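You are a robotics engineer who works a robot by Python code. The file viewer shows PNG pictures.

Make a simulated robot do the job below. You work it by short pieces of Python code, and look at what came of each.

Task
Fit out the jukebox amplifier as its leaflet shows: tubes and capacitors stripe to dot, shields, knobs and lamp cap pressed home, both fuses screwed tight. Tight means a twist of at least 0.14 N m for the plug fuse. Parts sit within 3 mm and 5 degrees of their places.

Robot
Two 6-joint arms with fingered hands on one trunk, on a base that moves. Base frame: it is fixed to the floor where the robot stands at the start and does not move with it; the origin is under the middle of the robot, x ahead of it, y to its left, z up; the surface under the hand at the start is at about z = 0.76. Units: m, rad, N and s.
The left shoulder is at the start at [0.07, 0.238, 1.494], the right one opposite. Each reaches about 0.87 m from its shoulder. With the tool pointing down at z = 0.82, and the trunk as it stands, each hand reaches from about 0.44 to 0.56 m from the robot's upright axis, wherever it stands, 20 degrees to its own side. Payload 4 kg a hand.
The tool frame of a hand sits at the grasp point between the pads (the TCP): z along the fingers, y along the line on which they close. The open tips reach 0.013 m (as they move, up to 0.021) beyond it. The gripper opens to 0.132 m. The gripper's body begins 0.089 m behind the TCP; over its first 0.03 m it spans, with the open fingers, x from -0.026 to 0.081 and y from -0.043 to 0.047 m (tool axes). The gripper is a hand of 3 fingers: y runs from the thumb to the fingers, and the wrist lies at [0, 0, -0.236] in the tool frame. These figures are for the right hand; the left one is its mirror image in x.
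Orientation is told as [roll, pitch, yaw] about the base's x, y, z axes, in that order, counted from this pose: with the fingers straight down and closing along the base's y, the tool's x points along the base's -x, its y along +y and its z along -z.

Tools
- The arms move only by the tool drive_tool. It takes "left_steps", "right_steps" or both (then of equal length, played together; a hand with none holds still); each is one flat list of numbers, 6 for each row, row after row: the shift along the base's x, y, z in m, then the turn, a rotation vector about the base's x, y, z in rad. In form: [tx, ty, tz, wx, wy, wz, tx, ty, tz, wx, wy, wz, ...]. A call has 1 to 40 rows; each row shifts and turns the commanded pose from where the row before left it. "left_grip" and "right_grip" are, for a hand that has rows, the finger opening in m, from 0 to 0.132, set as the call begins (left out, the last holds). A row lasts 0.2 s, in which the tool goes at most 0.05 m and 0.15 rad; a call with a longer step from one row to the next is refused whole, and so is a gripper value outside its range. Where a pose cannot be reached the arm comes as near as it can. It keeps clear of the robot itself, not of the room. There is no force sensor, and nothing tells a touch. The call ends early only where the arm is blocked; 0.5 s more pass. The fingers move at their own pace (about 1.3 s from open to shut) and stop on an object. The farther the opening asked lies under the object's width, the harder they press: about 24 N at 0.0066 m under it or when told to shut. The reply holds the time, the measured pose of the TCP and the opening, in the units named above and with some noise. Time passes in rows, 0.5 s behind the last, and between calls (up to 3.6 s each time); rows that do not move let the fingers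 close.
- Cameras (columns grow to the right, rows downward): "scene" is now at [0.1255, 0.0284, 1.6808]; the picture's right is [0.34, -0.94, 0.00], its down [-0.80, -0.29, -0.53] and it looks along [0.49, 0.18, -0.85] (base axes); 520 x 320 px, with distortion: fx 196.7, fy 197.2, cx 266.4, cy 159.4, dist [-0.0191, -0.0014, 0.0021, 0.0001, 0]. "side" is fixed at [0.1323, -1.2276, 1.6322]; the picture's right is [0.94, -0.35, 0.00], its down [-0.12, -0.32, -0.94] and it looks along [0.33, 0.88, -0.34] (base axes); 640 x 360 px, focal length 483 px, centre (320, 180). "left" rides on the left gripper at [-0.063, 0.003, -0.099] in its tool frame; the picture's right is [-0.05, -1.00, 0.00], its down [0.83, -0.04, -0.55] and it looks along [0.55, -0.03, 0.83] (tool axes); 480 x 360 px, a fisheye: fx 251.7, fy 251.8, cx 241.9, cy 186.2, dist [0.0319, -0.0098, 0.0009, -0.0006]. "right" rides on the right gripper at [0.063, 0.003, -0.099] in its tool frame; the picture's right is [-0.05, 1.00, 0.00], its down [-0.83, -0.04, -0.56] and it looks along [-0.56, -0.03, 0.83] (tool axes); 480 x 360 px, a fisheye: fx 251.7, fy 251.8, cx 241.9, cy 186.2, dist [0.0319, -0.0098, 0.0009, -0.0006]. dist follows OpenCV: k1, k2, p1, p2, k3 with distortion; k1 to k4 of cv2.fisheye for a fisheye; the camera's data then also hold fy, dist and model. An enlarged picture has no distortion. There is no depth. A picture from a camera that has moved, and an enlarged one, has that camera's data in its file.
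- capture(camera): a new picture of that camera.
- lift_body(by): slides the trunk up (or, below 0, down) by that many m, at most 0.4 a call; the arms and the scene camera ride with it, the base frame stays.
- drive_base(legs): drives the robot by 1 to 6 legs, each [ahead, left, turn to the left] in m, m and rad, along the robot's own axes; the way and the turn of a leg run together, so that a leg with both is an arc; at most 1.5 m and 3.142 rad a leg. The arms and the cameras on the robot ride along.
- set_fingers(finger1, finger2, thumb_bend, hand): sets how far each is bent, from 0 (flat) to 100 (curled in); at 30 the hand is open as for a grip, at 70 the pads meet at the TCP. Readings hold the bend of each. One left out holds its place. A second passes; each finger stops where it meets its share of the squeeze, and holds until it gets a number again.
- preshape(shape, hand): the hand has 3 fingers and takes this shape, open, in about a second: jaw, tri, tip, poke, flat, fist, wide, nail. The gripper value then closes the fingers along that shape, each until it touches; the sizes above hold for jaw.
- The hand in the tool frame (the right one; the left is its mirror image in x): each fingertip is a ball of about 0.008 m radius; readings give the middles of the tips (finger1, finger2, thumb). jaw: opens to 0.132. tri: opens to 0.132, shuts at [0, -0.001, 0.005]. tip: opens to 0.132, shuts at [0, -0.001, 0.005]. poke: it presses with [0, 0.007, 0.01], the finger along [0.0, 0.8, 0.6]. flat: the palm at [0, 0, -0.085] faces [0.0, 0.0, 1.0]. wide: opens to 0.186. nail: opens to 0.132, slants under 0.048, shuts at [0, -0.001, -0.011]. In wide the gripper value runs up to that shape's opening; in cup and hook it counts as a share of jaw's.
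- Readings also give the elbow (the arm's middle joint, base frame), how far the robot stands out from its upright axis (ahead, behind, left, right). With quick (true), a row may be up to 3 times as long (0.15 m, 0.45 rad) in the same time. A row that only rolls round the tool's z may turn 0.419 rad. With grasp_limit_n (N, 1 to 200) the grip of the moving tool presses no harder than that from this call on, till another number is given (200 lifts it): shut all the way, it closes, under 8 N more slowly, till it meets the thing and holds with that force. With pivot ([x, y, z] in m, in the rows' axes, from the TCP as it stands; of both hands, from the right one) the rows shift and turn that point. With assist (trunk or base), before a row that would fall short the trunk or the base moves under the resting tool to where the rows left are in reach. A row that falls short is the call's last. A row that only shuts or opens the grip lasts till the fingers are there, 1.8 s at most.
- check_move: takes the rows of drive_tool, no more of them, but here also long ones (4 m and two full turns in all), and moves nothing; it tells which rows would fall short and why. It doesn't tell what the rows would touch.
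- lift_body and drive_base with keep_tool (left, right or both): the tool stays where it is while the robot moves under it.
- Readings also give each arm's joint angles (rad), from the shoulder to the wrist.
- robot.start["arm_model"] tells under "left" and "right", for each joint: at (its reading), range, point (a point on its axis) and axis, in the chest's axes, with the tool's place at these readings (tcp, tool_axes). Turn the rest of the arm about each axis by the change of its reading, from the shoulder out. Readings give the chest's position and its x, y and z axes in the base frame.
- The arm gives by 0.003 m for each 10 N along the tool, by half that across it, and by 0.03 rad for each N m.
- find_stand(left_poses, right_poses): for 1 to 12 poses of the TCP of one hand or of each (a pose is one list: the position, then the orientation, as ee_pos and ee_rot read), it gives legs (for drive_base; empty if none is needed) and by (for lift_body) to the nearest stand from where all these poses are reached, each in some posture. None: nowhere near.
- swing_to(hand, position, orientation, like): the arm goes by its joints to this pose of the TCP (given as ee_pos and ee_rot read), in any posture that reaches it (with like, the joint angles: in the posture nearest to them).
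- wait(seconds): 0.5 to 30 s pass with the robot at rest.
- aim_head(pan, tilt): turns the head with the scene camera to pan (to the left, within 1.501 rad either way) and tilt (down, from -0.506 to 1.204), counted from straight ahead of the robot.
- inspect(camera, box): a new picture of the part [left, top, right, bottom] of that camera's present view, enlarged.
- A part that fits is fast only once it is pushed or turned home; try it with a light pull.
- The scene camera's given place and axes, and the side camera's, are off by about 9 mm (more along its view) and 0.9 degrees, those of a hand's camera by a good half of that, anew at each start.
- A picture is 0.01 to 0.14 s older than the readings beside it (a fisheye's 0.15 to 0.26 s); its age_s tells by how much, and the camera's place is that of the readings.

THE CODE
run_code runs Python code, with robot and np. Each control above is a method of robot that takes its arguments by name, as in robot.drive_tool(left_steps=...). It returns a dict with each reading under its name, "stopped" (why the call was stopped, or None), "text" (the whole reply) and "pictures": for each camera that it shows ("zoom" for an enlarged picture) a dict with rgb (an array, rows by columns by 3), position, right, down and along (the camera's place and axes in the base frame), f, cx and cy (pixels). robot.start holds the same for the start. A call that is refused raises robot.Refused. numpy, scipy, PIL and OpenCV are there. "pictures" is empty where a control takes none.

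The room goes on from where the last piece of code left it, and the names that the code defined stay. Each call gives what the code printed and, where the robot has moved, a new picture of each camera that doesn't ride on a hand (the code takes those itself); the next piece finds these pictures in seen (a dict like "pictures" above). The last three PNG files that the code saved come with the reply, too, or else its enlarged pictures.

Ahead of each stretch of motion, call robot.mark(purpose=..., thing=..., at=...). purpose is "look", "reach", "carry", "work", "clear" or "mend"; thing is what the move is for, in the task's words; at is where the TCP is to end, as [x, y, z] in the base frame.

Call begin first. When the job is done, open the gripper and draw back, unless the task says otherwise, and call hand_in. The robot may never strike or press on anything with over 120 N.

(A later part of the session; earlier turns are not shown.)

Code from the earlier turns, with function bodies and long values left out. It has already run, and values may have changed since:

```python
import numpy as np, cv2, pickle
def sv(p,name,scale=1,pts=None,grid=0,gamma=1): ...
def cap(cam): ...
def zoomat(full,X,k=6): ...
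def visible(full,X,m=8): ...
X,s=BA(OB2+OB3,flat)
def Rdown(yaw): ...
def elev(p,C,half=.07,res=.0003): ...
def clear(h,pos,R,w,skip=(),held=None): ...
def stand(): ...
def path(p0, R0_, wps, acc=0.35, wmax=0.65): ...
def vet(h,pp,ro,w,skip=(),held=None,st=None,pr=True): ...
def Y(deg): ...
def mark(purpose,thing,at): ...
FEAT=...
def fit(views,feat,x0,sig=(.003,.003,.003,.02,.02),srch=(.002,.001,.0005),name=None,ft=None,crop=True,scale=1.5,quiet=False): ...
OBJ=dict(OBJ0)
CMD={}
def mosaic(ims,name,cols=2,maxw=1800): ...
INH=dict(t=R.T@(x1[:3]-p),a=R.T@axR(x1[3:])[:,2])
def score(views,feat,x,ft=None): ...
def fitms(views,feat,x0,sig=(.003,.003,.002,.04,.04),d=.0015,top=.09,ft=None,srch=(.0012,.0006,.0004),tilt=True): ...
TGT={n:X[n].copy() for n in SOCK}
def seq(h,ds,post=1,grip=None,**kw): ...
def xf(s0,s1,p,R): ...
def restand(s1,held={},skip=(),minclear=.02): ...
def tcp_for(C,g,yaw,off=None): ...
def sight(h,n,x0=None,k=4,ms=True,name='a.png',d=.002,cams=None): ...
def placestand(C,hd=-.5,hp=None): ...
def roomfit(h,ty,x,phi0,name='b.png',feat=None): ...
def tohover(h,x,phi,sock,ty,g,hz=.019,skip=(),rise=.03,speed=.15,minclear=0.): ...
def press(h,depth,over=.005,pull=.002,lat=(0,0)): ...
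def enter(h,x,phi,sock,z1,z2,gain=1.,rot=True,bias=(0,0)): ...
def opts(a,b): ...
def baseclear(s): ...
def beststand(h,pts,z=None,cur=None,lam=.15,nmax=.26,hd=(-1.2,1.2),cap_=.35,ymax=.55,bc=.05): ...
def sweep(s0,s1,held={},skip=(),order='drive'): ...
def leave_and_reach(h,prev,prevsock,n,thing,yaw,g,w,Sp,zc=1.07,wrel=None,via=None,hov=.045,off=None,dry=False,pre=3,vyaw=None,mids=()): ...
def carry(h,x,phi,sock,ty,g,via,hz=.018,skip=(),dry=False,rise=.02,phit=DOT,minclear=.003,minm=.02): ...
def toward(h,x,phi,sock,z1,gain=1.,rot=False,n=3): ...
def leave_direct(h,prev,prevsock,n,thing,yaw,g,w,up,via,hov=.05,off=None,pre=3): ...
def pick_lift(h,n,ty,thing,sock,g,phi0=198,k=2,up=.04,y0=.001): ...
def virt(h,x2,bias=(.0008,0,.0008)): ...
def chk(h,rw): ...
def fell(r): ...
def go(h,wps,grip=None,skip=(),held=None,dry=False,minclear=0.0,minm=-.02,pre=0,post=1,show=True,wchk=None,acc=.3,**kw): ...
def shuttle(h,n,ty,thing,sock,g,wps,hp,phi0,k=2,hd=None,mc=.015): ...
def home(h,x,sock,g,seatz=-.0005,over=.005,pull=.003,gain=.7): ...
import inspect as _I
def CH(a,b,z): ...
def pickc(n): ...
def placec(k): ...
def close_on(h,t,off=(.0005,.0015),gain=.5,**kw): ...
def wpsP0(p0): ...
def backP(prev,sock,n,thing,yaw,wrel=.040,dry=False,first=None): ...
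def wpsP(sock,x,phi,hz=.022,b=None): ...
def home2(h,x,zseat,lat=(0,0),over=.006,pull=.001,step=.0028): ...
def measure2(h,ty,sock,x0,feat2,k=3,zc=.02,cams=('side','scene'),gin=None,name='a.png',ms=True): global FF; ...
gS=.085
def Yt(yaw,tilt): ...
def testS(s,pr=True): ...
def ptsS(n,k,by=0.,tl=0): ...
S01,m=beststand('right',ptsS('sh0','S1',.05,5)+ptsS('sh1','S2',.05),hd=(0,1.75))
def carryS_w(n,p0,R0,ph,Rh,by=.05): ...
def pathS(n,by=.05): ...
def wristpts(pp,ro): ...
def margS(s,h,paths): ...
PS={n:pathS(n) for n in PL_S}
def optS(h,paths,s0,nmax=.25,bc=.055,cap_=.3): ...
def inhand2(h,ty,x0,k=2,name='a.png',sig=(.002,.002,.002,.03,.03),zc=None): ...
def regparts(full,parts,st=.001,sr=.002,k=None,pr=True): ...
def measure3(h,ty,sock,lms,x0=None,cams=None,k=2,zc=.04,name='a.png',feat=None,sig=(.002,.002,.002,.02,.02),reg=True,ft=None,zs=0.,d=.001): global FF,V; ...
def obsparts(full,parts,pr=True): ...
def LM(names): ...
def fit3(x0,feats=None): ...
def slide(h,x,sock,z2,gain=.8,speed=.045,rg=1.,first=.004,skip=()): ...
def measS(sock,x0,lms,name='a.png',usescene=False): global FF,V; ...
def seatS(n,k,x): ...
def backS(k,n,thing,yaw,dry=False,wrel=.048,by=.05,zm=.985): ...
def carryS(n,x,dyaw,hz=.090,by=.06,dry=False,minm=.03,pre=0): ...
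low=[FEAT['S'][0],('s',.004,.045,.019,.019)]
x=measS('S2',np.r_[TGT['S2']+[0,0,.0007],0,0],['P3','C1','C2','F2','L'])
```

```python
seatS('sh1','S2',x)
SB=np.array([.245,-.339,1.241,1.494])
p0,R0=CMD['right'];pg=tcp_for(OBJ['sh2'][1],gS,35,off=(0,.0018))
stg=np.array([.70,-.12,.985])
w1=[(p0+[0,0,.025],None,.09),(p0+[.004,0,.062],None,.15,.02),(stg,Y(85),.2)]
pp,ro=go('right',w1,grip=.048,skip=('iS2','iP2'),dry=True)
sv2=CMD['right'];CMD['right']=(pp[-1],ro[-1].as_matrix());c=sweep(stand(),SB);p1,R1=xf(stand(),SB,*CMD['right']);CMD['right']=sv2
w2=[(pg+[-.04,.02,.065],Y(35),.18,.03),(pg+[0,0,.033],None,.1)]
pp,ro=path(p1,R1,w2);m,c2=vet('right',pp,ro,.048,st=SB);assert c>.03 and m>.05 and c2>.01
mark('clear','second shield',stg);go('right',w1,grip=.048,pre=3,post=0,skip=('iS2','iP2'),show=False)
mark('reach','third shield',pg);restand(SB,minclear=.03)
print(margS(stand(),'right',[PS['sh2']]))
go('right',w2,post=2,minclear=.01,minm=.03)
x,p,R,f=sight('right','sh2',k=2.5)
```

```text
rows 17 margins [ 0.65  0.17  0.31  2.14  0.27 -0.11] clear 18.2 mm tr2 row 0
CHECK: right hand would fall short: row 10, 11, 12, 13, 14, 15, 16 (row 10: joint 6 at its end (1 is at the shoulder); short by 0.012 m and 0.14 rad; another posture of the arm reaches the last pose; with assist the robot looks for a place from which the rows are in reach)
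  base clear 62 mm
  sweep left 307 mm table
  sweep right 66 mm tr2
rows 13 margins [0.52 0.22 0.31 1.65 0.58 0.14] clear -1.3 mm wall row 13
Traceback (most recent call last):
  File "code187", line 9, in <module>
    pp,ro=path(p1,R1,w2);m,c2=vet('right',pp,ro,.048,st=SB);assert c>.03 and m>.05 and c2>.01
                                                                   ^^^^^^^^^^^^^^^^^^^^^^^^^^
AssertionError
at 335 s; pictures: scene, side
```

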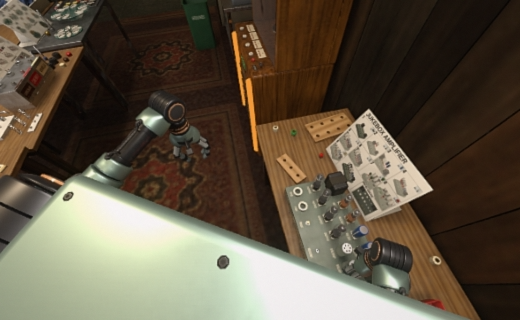

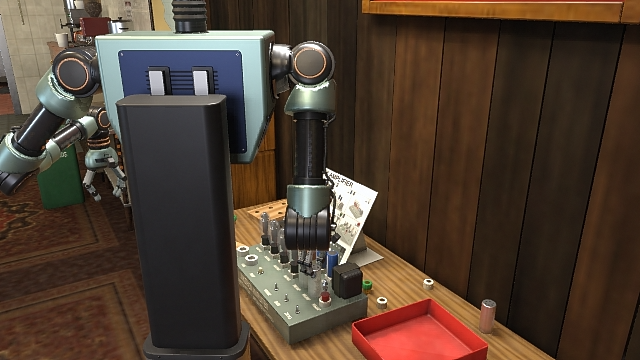

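```python
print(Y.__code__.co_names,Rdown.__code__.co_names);print(R0.round(2))
R0=np.diag([-1.,1.,-1.]);print(Y(0),Y(35).round(3))
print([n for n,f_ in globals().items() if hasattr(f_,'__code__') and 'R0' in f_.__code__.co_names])
# names that my helpers read from the globals, to keep clear of
import builtins
used=set()
def names(c):
    s=set(c.co_names)
    for k in c.co_consts:
        if hasattr(k,'co_names'): s|=names(k)
    return s
for n,f_ in list(globals().items()):
    if hasattr(f_,'__code__') and f_.__globals__ is globals(): used|=names(f_.__code__)
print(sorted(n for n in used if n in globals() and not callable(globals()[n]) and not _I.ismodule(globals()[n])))
```

```text
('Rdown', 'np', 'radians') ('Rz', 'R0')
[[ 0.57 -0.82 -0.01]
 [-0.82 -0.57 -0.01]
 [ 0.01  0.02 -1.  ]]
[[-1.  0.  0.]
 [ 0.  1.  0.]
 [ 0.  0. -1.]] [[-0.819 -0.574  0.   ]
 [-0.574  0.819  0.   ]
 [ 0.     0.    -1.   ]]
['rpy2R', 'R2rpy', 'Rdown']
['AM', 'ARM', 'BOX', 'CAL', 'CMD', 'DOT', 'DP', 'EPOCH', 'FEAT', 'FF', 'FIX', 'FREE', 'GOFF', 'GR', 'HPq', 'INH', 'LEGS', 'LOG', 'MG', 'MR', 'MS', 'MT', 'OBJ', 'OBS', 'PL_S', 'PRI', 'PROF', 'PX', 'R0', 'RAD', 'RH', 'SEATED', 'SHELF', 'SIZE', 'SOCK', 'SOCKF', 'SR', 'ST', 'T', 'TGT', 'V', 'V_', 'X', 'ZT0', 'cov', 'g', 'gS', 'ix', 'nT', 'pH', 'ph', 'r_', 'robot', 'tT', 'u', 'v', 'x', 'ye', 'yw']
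at 335 s; pictures: none, as the robot has not moved
```

```python
p0=CMD['right'][0];pg=tcp_for(OBJ['sh2'][1],gS,35,off=(0,.0018))
w1=[(p0+[0,0,.025],None,.09),(p0+[.004,0,.062],None,.15,.02),(stg,Y(85),.2)]
pp,ro=go('right',w1,grip=.048,skip=('iS2','iP2'),dry=True)
sv2=CMD['right'];CMD['right']=(pp[-1],ro[-1].as_matrix());c=sweep(stand(),SB);p1,R1=xf(stand(),SB,*CMD['right']);CMD['right']=sv2
w2=[(pg+[-.04,.02,.065],Y(35),.18,.03),(pg+[0,0,.033],None,.1)]
pp,ro=path(p1,R1,w2);m,c2=vet('right',pp,ro,.048,st=SB);assert c>.03 and m>.05 and c2>.01
mark('clear','second shield',stg);go('right',w1,grip=.048,pre=3,post=0,skip=('iS2','iP2'),show=False)
mark('reach','third shield',pg);restand(SB,minclear=.03)
print(margS(stand(),'right',[PS['sh2']]))
go('right',w2,post=2,minclear=.01,minm=.03)
x,p,R,f=sight('right','sh2',k=2.5)
```

```text
rows 11 margins [0.65 0.17 0.31 2.11 0.27 0.43] clear 18.2 mm tr2 row 0
  base clear 62 mm
  sweep left 307 mm table
  sweep right 61 mm tr2
rows 13 margins [0.5  0.2  0.31 1.62 0.6  1.35] clear 18.6 mm sh2 row 13
rows 11 margins [0.65 0.17 0.31 2.11 0.27 0.43] clear 18.2 mm tr2 row 0
  base clear 62 mm
  sweep left 307 mm table
  sweep right 60 mm tr2
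stand [ 0.2456 -0.3444  1.252   1.4933] wanted [ 0.245 -0.339  1.241  1.494]
t 341.9 left [-0.0075  0.1599  1.0813] [ -0.23  -0.11 -65.49] w 0.0401 q [-0.04  0.79  0.    1.96  0.82 -1.8  -0.54] stand [ 0.2456 -0.3444  1.252   1.4933]
   tips [[-0.0117, 0.0287, 0.0042], [0.012, 0.0271, 0.0052], [-0.0002, -0.03, 0.0039]] [58.0, 58.0, 58.0]
t 341.9 right [ 0.7126 -0.1907  0.9856] [ 0.23 -0.17 89.21] w 0.0479 q [-0.5   0.86  0.    2.04  0.74 -1.4  -1.52] stand [ 0.2456 -0.3444  1.252   1.4933]
   tips [[0.012, 0.0325, 0.0055], [-0.0121, 0.0323, 0.0046], [-0.0002, -0.0327, 0.0046]] [56.0, 55.0, 56.0]
0.0986026056989977
rows 13 margins [0.49 0.19 0.32 1.61 0.6  1.36] clear 18.6 mm sh2 row 13
t 345.0 right [ 0.965  -0.3344  0.8764] [ 0.23 -0.06 35.18] w 0.0479 q [-0.24  0.93  0.    0.85  1.23 -0.97 -1.63] stand [ 0.2456 -0.344   1.252   1.4938]
   tips [[0.012, 0.0325, 0.0055], [-0.0121, 0.0323, 0.0046], [-0.0002, -0.0327, 0.0046]] [56.0, 55.0, 56.0]
   err mm [ 1.  -0.3 -1.1] rot deg [0.22 0.08 0.18]
fit [ 0.9641 -0.334   0.7595] tilt deg [-0.02 -0.03] sd [0.08 0.07 0.16] [0.05 0.05] [('right', 68, 0.88)]
part in tool [ -0.06   1.12 117.24] tool [ 0.9648 -0.3355  0.8768] cmd [ 0.964  -0.3341  0.8775]
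at 345 s; pictures: scene, side, a.png
```

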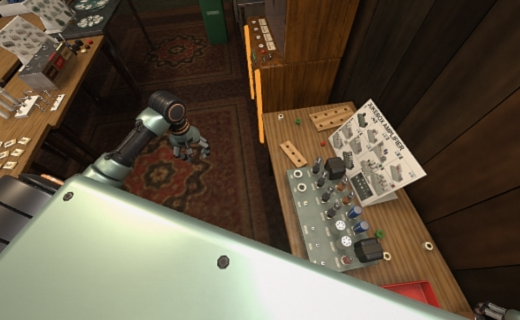

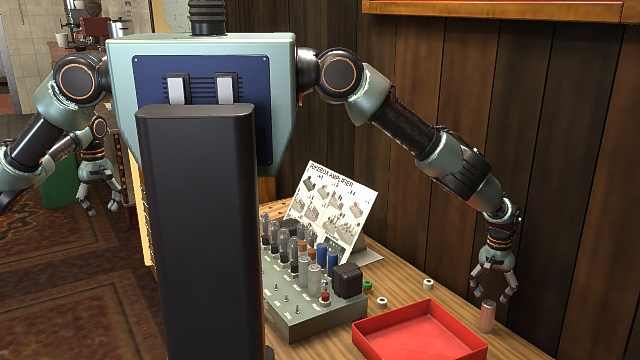

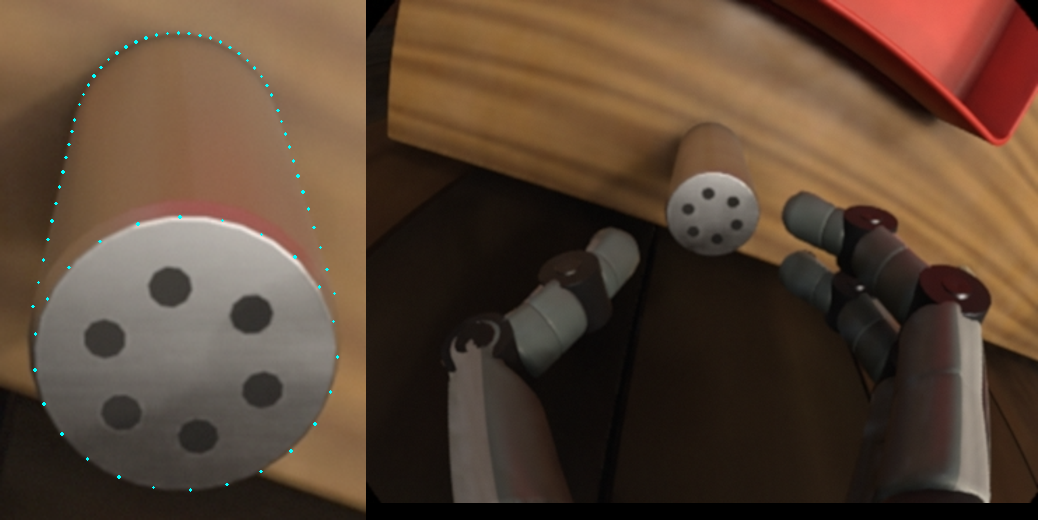

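```python
t=R.T@(x[:3]-p);d=R@np.r_[t[0]-.0002,t[1]-.0018,0];d[2]=-(t[2]-gS+.0005)
p0=CMD['right'][0];go('right',[(p0+d,None,.05)],skip=('sh2',),post=2)
x,p,R,f=sight('right','sh2',x,k=2,name='b.png');t=R.T@(x[:3]-p)
assert abs(t[0])<.0025 and abs(t[1]-.002)<.0025
seq('right',[((0,0,0),5)],post=0,grip=0.0)
mark('carry','third shield',TGT['S3']+[0,0,gS])
x=inhand2('right','S',np.r_[x[:3]+[0,0,.001],0,0])
carryS('sh2',x,108,dry=True)
```

```text
rows 5 margins [0.94 0.43 0.1  1.65 0.65 1.19] clear 23.9 mm wall row 5
t 346.5 right [ 0.9618 -0.3354  0.8453] [ 0.17 -0.06 35.07] w 0.0479 q [-0.06  0.83  0.    0.61  1.15 -0.94 -1.78] stand [ 0.2456 -0.344   1.252   1.4938]
   tips [[0.012, 0.0325, 0.0055], [-0.0121, 0.0323, 0.0046], [-0.0002, -0.0327, 0.0046]] [56.0, 55.0, 56.0]
   err mm [-2.8 -0.9  0.5] rot deg [0.17 0.05 0.07]
fit [ 0.9636 -0.3333  0.7596] tilt deg [-0.01  0.02] sd [0.08 0.08 0.15] [0.05 0.05] [('right', 64, 0.91)]
part in tool [-0.45  0.98 84.52] tool [ 0.9639 -0.3347  0.8441] cmd [ 0.9646 -0.3345  0.8448] 
t 348.5 right [ 0.962  -0.3355  0.8454] [ 0.11 -0.11 35.18] w 0.0318 q [-0.06  0.83  0.    0.61  1.14 -0.94 -1.78] stand [ 0.2456 -0.344   1.252   1.4938]
   tips [[0.0119, 0.0245, 0.0046], [-0.0114, 0.0244, 0.0051], [0.0002, -0.0233, 0.0041]] [60.0, 61.0, 61.0]
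   moved mm [ 0.2 -0.1  0.1] err [-2.6 -1.   0.6] rot [ 0.16 -0.03  0.18]
fit [ 0.9647 -0.3331  0.76  ] tilt deg [ 0.15 -0.76] sd [0.13 0.12 0.27] [0.11 0.1 ] [('right', 63, 0.79)]
in hand [-1.41  0.84 84.07] [0.61 0.51]
rows 24 margins [0.49 0.09 0.1  1.48 0.08 0.14] clear 21.6 mm iS2 row 24
at 349 s; pictures: scene, side, b.png, a.png
```

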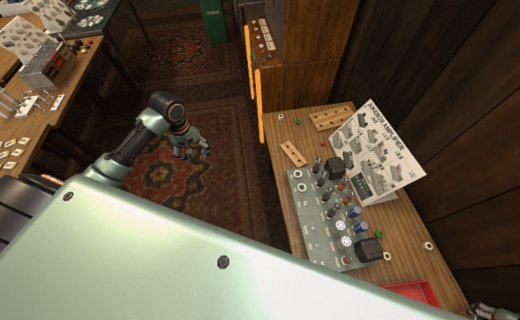

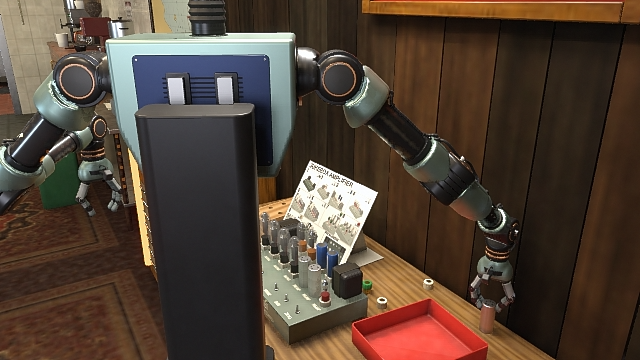

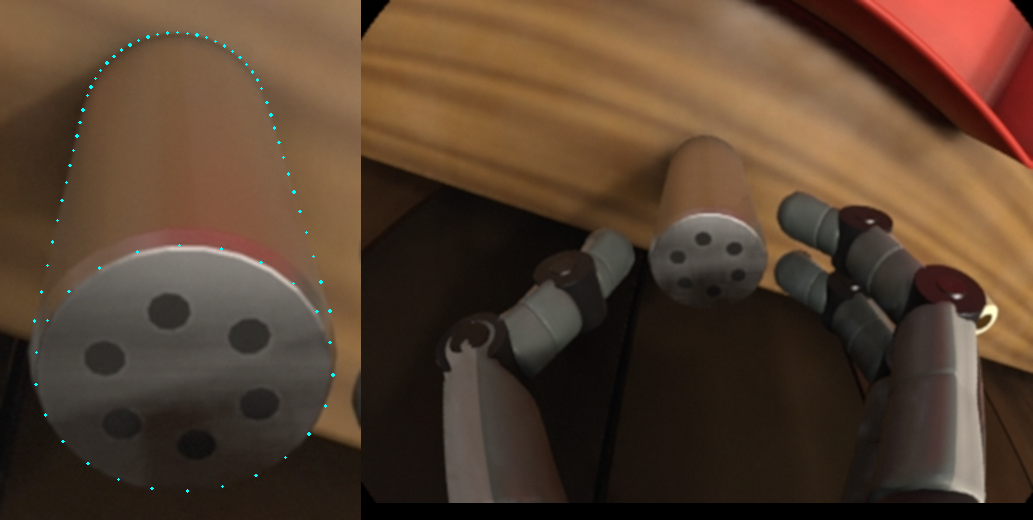

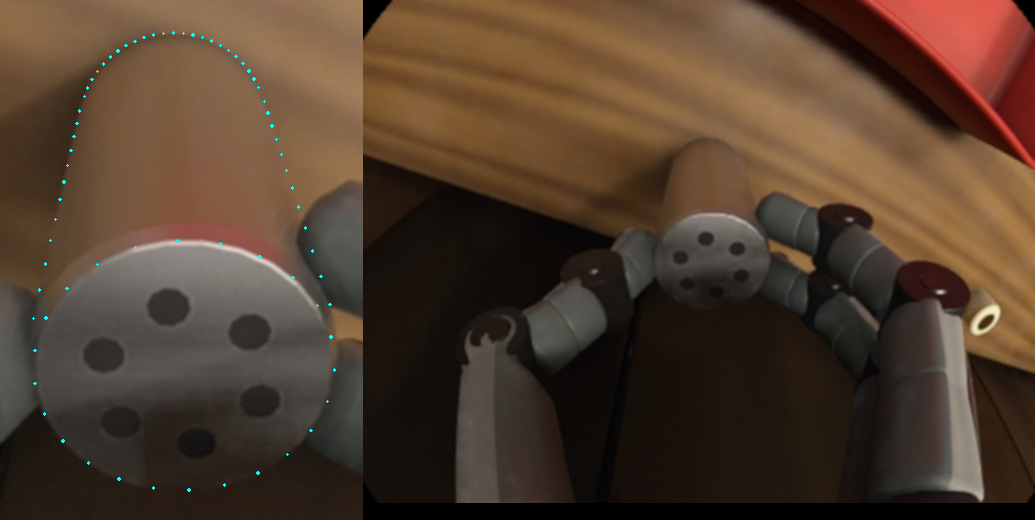

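```python
carryS('sh2',x,108,pre=1)
def cmdpred(h):
    p,R=CMD[h];C=p+R@INH['t'];a=R@INH['a'];return np.r_[C,-np.arcsin(a[1]),np.arcsin(a[0])]
xp=cmdpred('right');print(xp)
FF={c:cap(c) for c in('side','scene')};Vv=[zoomat(FF[c],xp[:3]+[0,0,.03],6) for c in FF]
xs_,ims=fitms(Vv,low,xp,sig=(.002,.002,.001,.005,.005),d=.001,tilt=False);print((xs_[:3]-TGT['S3'])*1000);mosaic(ims,'b.png',2)
x=measS('S3',xs_,['S2','C1','C2','F2','L'])
```

```text
rows 24 margins [0.49 0.09 0.1  1.48 0.08 0.14] clear 21.6 mm iS2 row 24
t 354.6 right [ 0.5505 -0.1521  1.0057] [  0.63   0.46 142.84] w 0.0311 q [-0.43 -0.06  0.    2.26 -0.07 -1.84 -2.86] stand [ 0.2455 -0.344   1.252   1.4941]
   tips [[0.0119, 0.0234, 0.0048], [-0.012, 0.0234, 0.0047], [0.0002, -0.0233, 0.0041]] [61.0, 61.0, 61.0]
   err mm [ 1.7 -0.8  1.6] rot deg [-0.1   0.39 -0.17]
[ 0.5478 -0.1521  0.92    0.0017 -0.0034]
fit [ 0.5479 -0.1536  0.9203] tilt deg [ 0.26 -0.15] sd [0.16 0.21 0.27] [0.25 0.27] [('side', 28, 0.61), ('scene', 21, 0.52)]
[ 0.089  -1.5004 90.3052]
 reg right 5 [-1.67 -0.55  0.81  1.27 -3.43  1.42] rms 0.90
right S2(-0.4,0.5|0.37) C1(0.1,-0.2|0.82) C2(1.1,-0.0|0.51) F2(0.5,0.3|0.55) L(0.1,-0.0|0.75) own(-0.2,0.1|0.88)
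 reg right 5 [-1.57 -0.41  0.8   0.99 -3.16  2.6 ] rms 1.36
fit [ 0.549  -0.153   0.9211] tilt deg [-0.21 -1.04] sd [0.09 0.1  0.19] [0.08 0.09] [('right', 68, 0.99), ('side', 33, 0.48)]
in hand [-0.86 -0.05 85.12] [-0.36  0.97]
OFF mm [ 1.25 -0.9  91.13] tilt [-0.21 -1.04] hand z 1.0041 1.0057
at 355 s; pictures: scene, side, b.png, a.png
```

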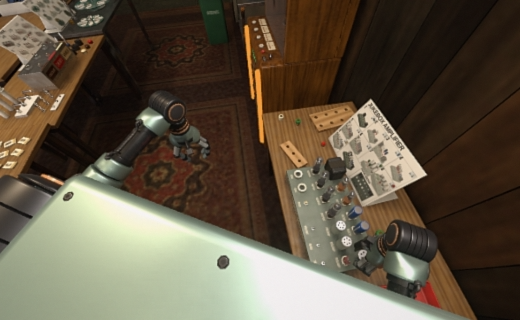

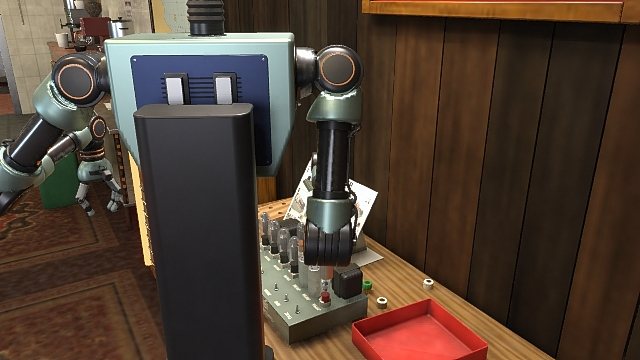

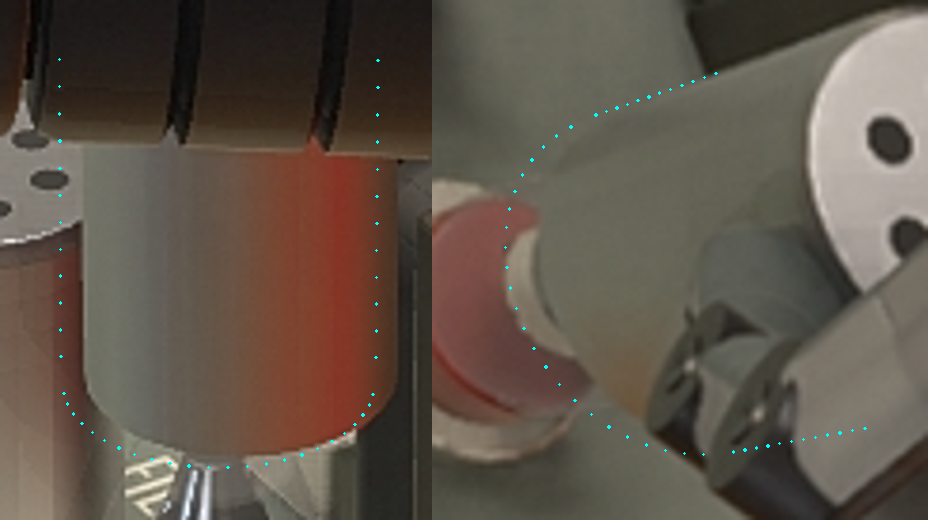

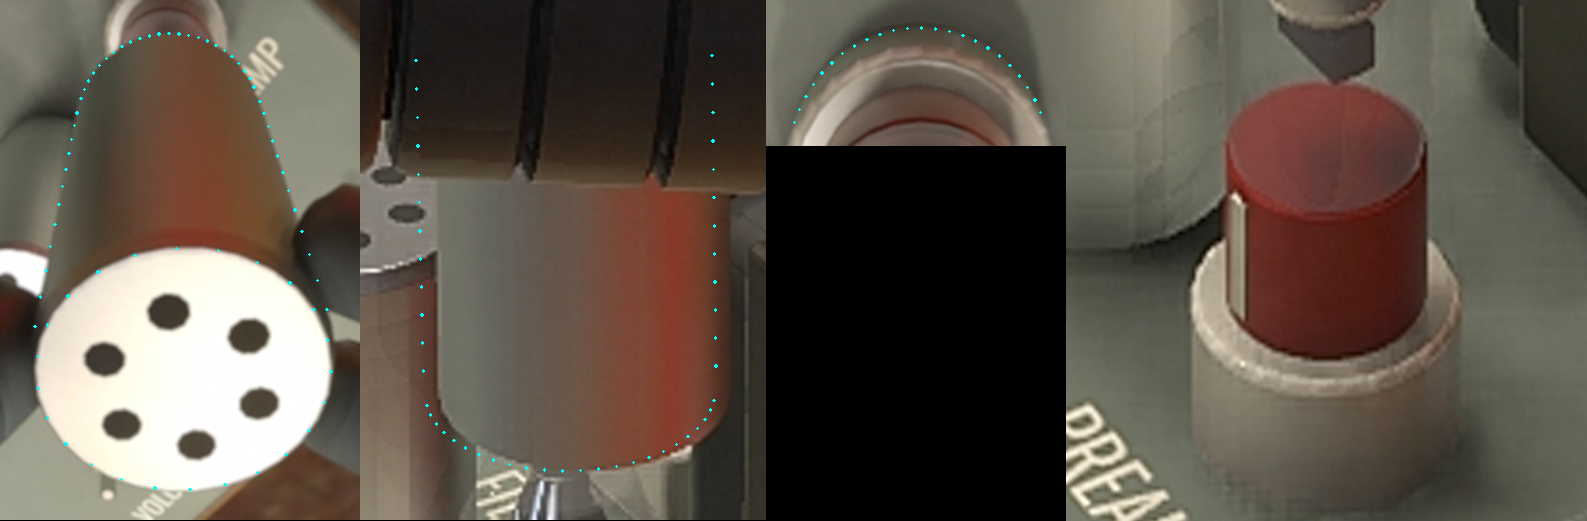

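```python
low2=[FEAT['S'][0],('s',.003,.027,.019,.019)]
Vv=[zoomat(FF[c],xp[:3]+[0,0,.04],6) for c in('side','scene')]
xs_,ims=fitms(Vv,low2,np.r_[TGT['S3']+[.0028,-.001,.0908],0,0],sig=(.002,.002,.001,.01,.01),d=.001,tilt=False,ft=[low2,FEAT['S']]);print((xs_[:3]-TGT['S3'])*1000);mosaic(ims,'b.png',2)
```

```text
fit [ 0.551  -0.153   0.9206] tilt deg [-0.2  -0.21] sd [0.11 0.19 0.16] [0.17 0.13] [('side', 46, 0.96), ('scene', 46, 0.7)]
[ 3.263  -0.866  90.5649]
at 355 s; pictures: b.png
```

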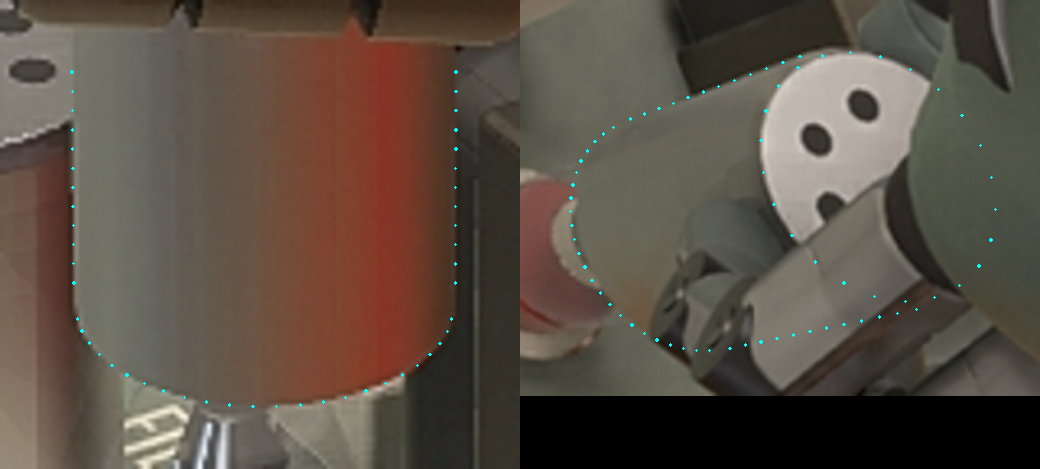

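```python
x=np.r_[xs_[:3],0,0]
slide('right',x,'S3',.0205,gain=.7,first=.003)
def roomS(sock,z0,name='b.png',d=.0015):
    F_={c:cap(c) for c in('side','scene')};x0=np.r_[TGT[sock]+[0,0,z0],0,0];Vv=[zoomat(F_[c],x0[:3]+[0,0,.04],6) for c in F_]
    lo=[FEAT['S'][0],('s',.003,.04,.019,.019)];best=[]
    for a in(-d,0,d):
        for b in(-d,0,d):
            for c_ in(-.001,.001):
                xx,_=fit(Vv,lo,x0+[a,b,c_,0,0],sig=(.002,.002,.002,.008,.008),srch=(.001,.0006,.0004),quiet=True,ft=[lo,FEAT['S']]);best.append((score(Vv,lo,xx,[lo,FEAT['S']]),xx))
    xx=max(best,key=lambda t:t[0])[1];xx,ims=fit(Vv,lo,xx,sig=(.002,.002,.002,.008,.008),srch=(.0004,),ft=[lo,FEAT['S']]);print('ROOM',((xx[:3]-TGT[sock])*1000).round(2));mosaic(ims,name,2);return xx
xs_=roomS('S3',.0215)
x=measS('S3',xs_,['S2','C1','C2','F2','L'])
```

```text
t 356.8 right [ 0.5469 -0.1517  0.9338] [  0.63   0.4  142.84] w 0.0311 q [-0.44 -0.06  0.    2.04 -0.06 -1.61 -2.84] stand [ 0.2456 -0.344   1.252   1.4941]
   tips [[0.0119, 0.0234, 0.0048], [-0.012, 0.0234, 0.0047], [0.0002, -0.0233, 0.0041]] [61.0, 61.0, 61.0]
   moved mm [ -3.6   0.4 -71.9] err [ 0.3 -1.  -0.2] rot [-0.07  0.44 -0.17]
fit [ 0.5476 -0.1528  0.8494] tilt deg [-0.37  0.05] sd [0.13 0.21 0.18] [0.17 0.14] [('side', 47, 0.94), ('scene', 45, 0.53)]
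ROOM [-0.19 -0.72 19.37]
 reg right 6 [-0.62 -1.71  0.74  1.52 -4.91  1.32] rms 1.12
right S2(-0.5,0.7|0.66) C1(-0.3,-1.1|0.96) C2(0.0,-0.5|0.99) F2(-0.2,-0.0|0.57) L(0.0,0.4|0.67) own(-0.9,0.8|0.69)
 reg right 6 [-0.06 -2.67  0.99  3.01 -6.5   2.64] rms 0.89
fit [ 0.548  -0.1529  0.8496] tilt deg [-0.07 -0.93] sd [0.1  0.11 0.13] [0.09 0.1 ] [('right', 61, 0.74), ('side', 45, 0.93)]
in hand [-1.14  0.06 85.28] [-0.22  0.84]
OFF mm [ 0.22 -0.81 19.61] tilt [-0.07 -0.93] hand z 0.934 0.9338
at 357 s; pictures: scene, side, b.png, a.png
```

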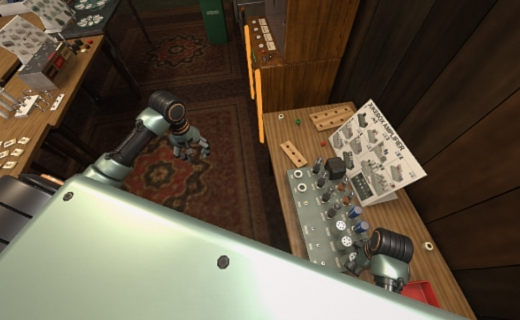

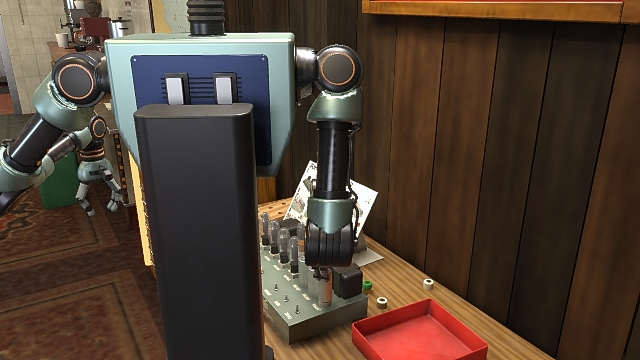

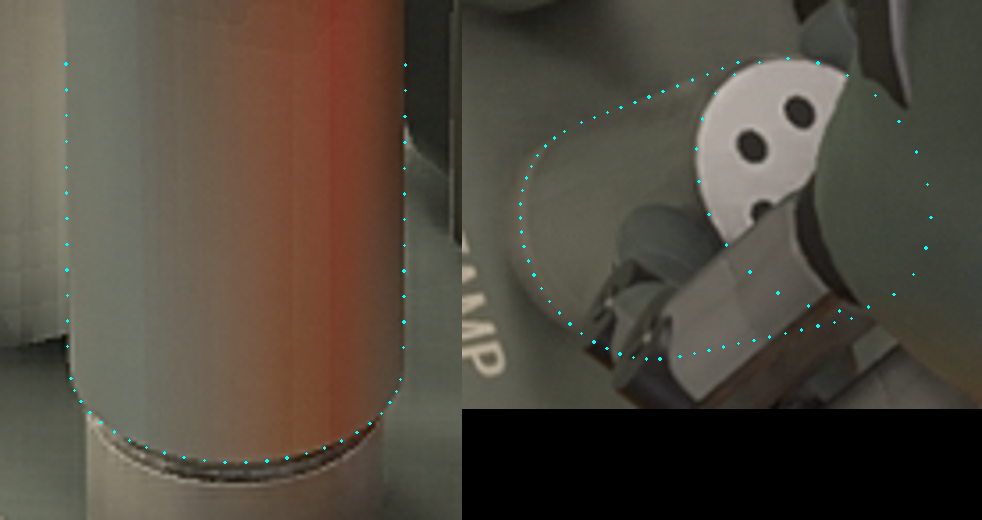

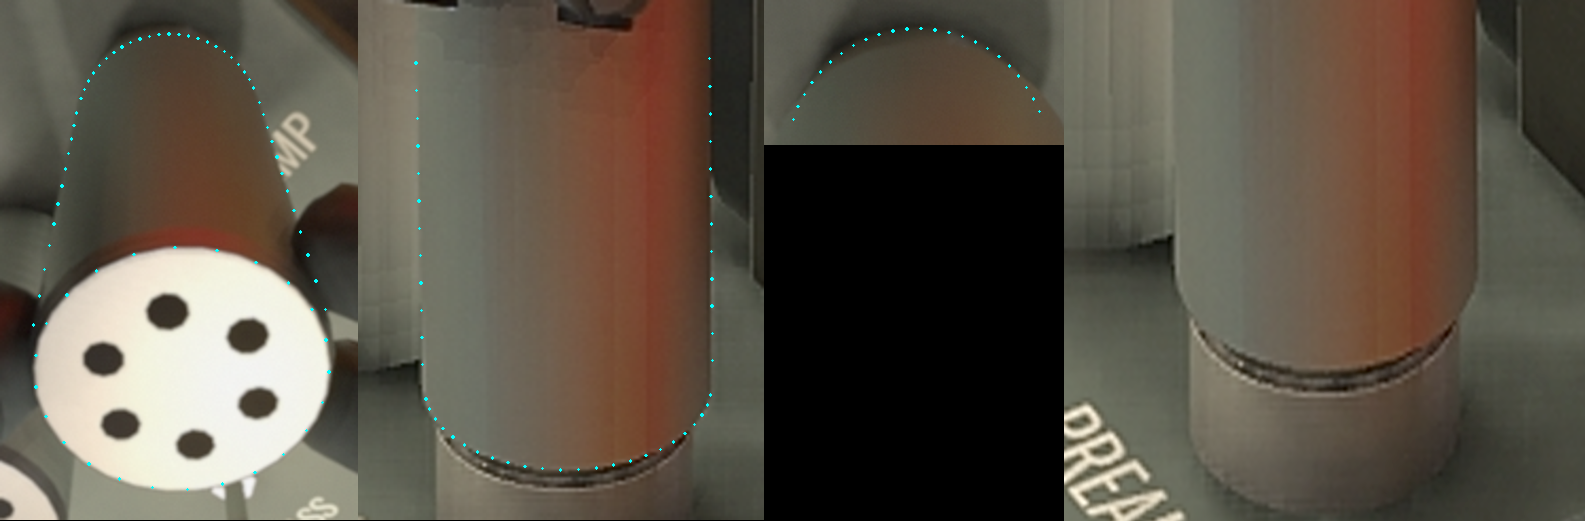

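```python
seq('right',[((0,.0005,-.002),1),((0,0,-.006),2)])
x=measS('S3',np.r_[TGT['S3']+[0,0,.0115],0,0],['S2','C1','C2','F2','L'])
```

```text
t 357.7 right [ 0.5477 -0.1509  0.9259] [  0.63   0.4  142.84] w 0.0311 q [-0.44 -0.06  0.    2.01 -0.06 -1.59 -2.84] stand [ 0.2455 -0.344   1.252   1.4941]
   tips [[0.0119, 0.0234, 0.0048], [-0.012, 0.0234, 0.0047], [0.0002, -0.0233, 0.0041]] [61.0, 61.0, 61.0]
   moved mm [ 0.8  0.8 -7.9] err [ 1.1 -0.7 -0.1] rot [-0.07  0.44 -0.17]
 reg right 3 [ 0.15 -1.96  2.77  1.36 -3.99  2.35] rms 0.63
right S2(-0.2,0.1|0.61) C1(0.3,-1.1|0.94) C2(0.9,-0.8|0.95) F2(-0.1,-0.5|0.58) L(0.2,-0.1|0.66) own(-0.1,-0.2|0.62)
 reg right 6 [ 0.11 -1.82  2.43  2.54 -4.12  2.68] rms 1.04
fit [ 0.5479 -0.1522  0.842 ] tilt deg [-0.26 -1.22] sd [0.08 0.1  0.13] [0.09 0.09] [('right', 63, 0.89), ('side', 41, 0.85)]
in hand [-0.52 -0.05 85.22] [-0.6  0.9]
OFF mm [ 0.15 -0.07 12.03] tilt [-0.26 -1.22] hand z 0.926 0.9259
at 358 s; pictures: scene, side, a.png
```

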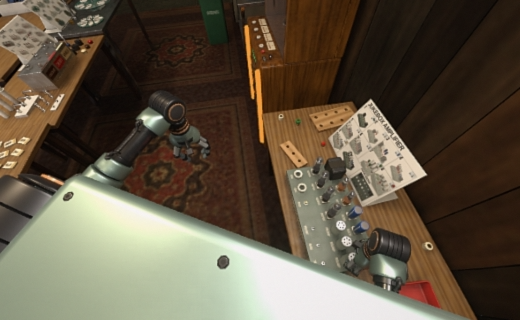

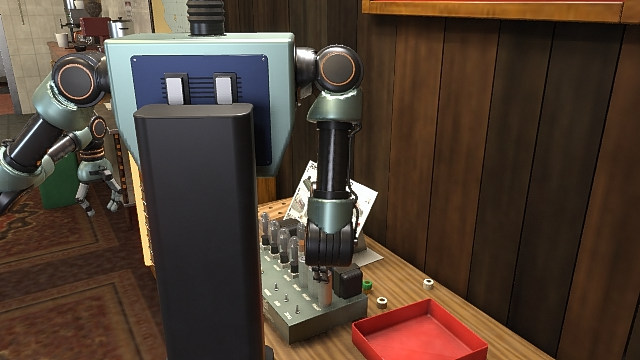

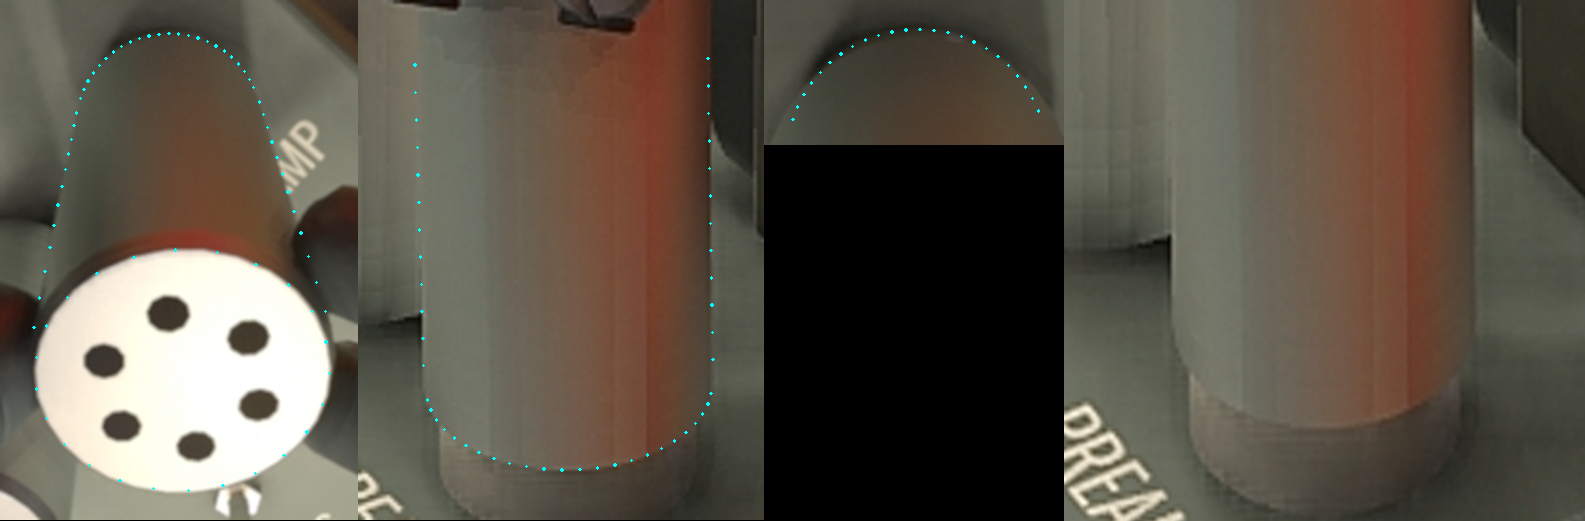

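```python
mark('work','third shield',TGT['S3']+[0,0,.085])
seq('right',[((.0003,0,-.0192),6),((0,0,0),2),((0,0,.0099),3)])
x=measS('S3',np.r_[TGT['S3']+[0,0,.0007],0,0],['S2','C1','C2','F2','L'])
```

```text
t 360.2 right [ 0.5481 -0.1517  0.9148] [  0.52   0.4  142.84] w 0.0316 q [-0.43 -0.06  0.    1.98 -0.06 -1.55 -2.84] stand [ 0.2455 -0.344   1.252   1.494 ]
   tips [[0.0119, 0.022, 0.0036], [-0.012, 0.0234, 0.0047], [-0.0005, -0.0225, 0.0035]] [61.0, 61.0, 61.0]
   moved mm [  0.4  -0.8 -11.1] err [ 1.2 -1.5 -1.9] rot [ 0.03  0.37 -0.17]
 reg right 6 [-0.99 -1.75  0.68  1.28 -4.39 -0.28] rms 2.28
right S2(-0.5,1.2|0.64) C1(-0.4,-1.1|0.92) C2(0.0,-0.3|0.95) F2(-0.0,-0.2|0.74) L(0.2,0.6|0.58) own(1.0,0.2|0.40)
 reg right 6 [-1.29 -2.14  1.22 -0.27 -3.7  -1.84] rms 1.80
fit [ 0.5475 -0.1518  0.8311] tilt deg [ 0.57 -0.44] sd [0.1  0.14 0.14] [0.11 0.12] [('right', 48, 0.71), ('side', 47, 0.96)]
in hand [-0.17 -0.31 84.67] [0.59 1.21]
OFF mm [-0.23  0.27  1.11] tilt [ 0.57 -0.44] hand z 0.9167 0.9148
at 360 s; pictures: scene, side, a.png
```

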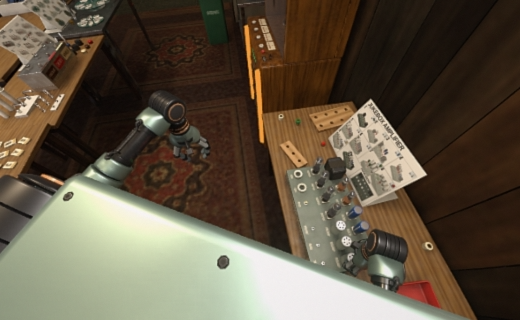

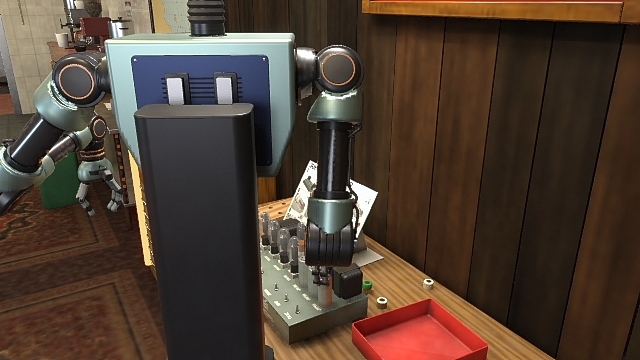

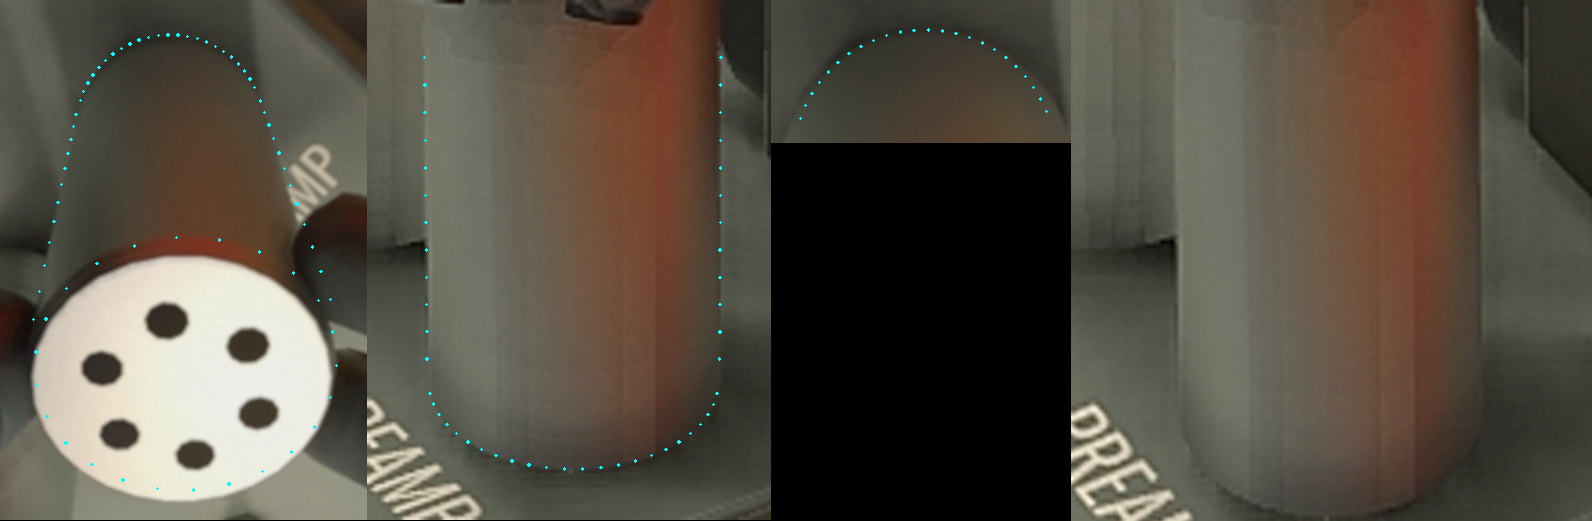

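```python
seatS('sh2','S3',x)
for k in['F2','F1']:
    for w_ in(.026,.040):
        for zt in(.866,.872):
            print(k,w_,zt,' '.join('%d:%.0f%s'%(y,*(lambda c:(c[0]*1000,c[1][1:]))(clear('right',np.r_[TGT[k][:2],zt],Y(y),w_,skip=('sF1','sF2','chassis')))) for y in range(-180,180,15)))
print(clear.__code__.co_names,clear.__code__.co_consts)
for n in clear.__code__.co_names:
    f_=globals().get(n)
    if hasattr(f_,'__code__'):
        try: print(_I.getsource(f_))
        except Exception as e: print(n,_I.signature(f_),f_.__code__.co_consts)
F={c:cap(c) for c in['side','scene','right']}
C=X['fuseR']-[0,0,.018]
mosaic([sv(elev(zoomat(F[c],C,6),C,.025,.00008),None,1,grid=50,gamma=.8) for c in F if visible(F[c],C,5)]+[sv(zoomat(F['scene'],TGT['F2'],6),None,1.2)],'a.png',3)
```

```text
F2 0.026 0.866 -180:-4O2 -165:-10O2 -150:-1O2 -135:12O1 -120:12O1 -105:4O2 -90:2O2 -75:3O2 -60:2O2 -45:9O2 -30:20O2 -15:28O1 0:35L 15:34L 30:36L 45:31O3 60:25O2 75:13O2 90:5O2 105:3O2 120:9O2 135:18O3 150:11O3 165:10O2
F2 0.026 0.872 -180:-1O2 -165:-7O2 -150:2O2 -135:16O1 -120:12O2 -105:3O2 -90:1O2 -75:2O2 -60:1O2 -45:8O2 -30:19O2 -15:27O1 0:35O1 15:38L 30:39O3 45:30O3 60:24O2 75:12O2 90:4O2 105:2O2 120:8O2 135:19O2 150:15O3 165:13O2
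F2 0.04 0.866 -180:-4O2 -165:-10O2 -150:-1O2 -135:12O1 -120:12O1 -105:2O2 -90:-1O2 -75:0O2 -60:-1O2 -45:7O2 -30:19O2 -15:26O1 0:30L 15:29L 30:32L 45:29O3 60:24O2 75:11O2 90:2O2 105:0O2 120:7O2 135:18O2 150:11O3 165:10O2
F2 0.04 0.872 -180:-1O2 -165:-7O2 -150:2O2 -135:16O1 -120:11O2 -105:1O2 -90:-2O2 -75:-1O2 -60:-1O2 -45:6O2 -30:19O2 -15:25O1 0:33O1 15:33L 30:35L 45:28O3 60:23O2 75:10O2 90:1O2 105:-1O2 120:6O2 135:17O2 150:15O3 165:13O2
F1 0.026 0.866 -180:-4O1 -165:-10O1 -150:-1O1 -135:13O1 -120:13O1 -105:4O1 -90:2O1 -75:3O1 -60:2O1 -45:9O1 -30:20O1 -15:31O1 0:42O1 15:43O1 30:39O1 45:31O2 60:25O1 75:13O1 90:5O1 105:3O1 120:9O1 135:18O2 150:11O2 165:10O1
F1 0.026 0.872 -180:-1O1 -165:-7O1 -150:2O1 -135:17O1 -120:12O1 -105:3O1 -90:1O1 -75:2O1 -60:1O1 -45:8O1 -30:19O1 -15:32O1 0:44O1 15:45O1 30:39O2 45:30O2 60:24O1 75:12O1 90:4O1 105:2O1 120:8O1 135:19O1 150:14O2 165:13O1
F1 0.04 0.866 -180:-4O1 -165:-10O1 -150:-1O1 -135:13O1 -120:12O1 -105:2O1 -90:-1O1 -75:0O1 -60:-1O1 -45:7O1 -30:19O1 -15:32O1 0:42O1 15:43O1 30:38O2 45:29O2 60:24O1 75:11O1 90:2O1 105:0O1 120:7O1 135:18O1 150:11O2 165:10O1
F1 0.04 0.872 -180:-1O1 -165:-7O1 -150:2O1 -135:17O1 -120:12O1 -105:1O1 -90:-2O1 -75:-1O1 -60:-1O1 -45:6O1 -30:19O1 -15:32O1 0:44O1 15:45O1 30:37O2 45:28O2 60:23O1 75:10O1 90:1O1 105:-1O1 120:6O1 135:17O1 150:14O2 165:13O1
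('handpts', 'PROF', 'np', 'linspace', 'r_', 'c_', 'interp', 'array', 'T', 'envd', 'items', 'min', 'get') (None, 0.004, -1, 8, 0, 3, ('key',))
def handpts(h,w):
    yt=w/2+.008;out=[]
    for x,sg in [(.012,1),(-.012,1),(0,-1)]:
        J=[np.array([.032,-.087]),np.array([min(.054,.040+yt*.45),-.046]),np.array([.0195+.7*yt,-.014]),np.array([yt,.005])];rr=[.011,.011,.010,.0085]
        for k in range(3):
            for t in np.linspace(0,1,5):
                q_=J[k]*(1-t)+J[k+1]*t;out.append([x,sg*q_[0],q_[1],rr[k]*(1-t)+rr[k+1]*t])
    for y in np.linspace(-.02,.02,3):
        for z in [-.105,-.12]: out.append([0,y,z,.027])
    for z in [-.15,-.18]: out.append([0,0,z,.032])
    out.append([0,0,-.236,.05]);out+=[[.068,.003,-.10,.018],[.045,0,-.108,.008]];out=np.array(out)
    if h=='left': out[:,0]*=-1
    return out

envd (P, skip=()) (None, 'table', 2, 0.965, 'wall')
at 360 s; pictures: a.png
```

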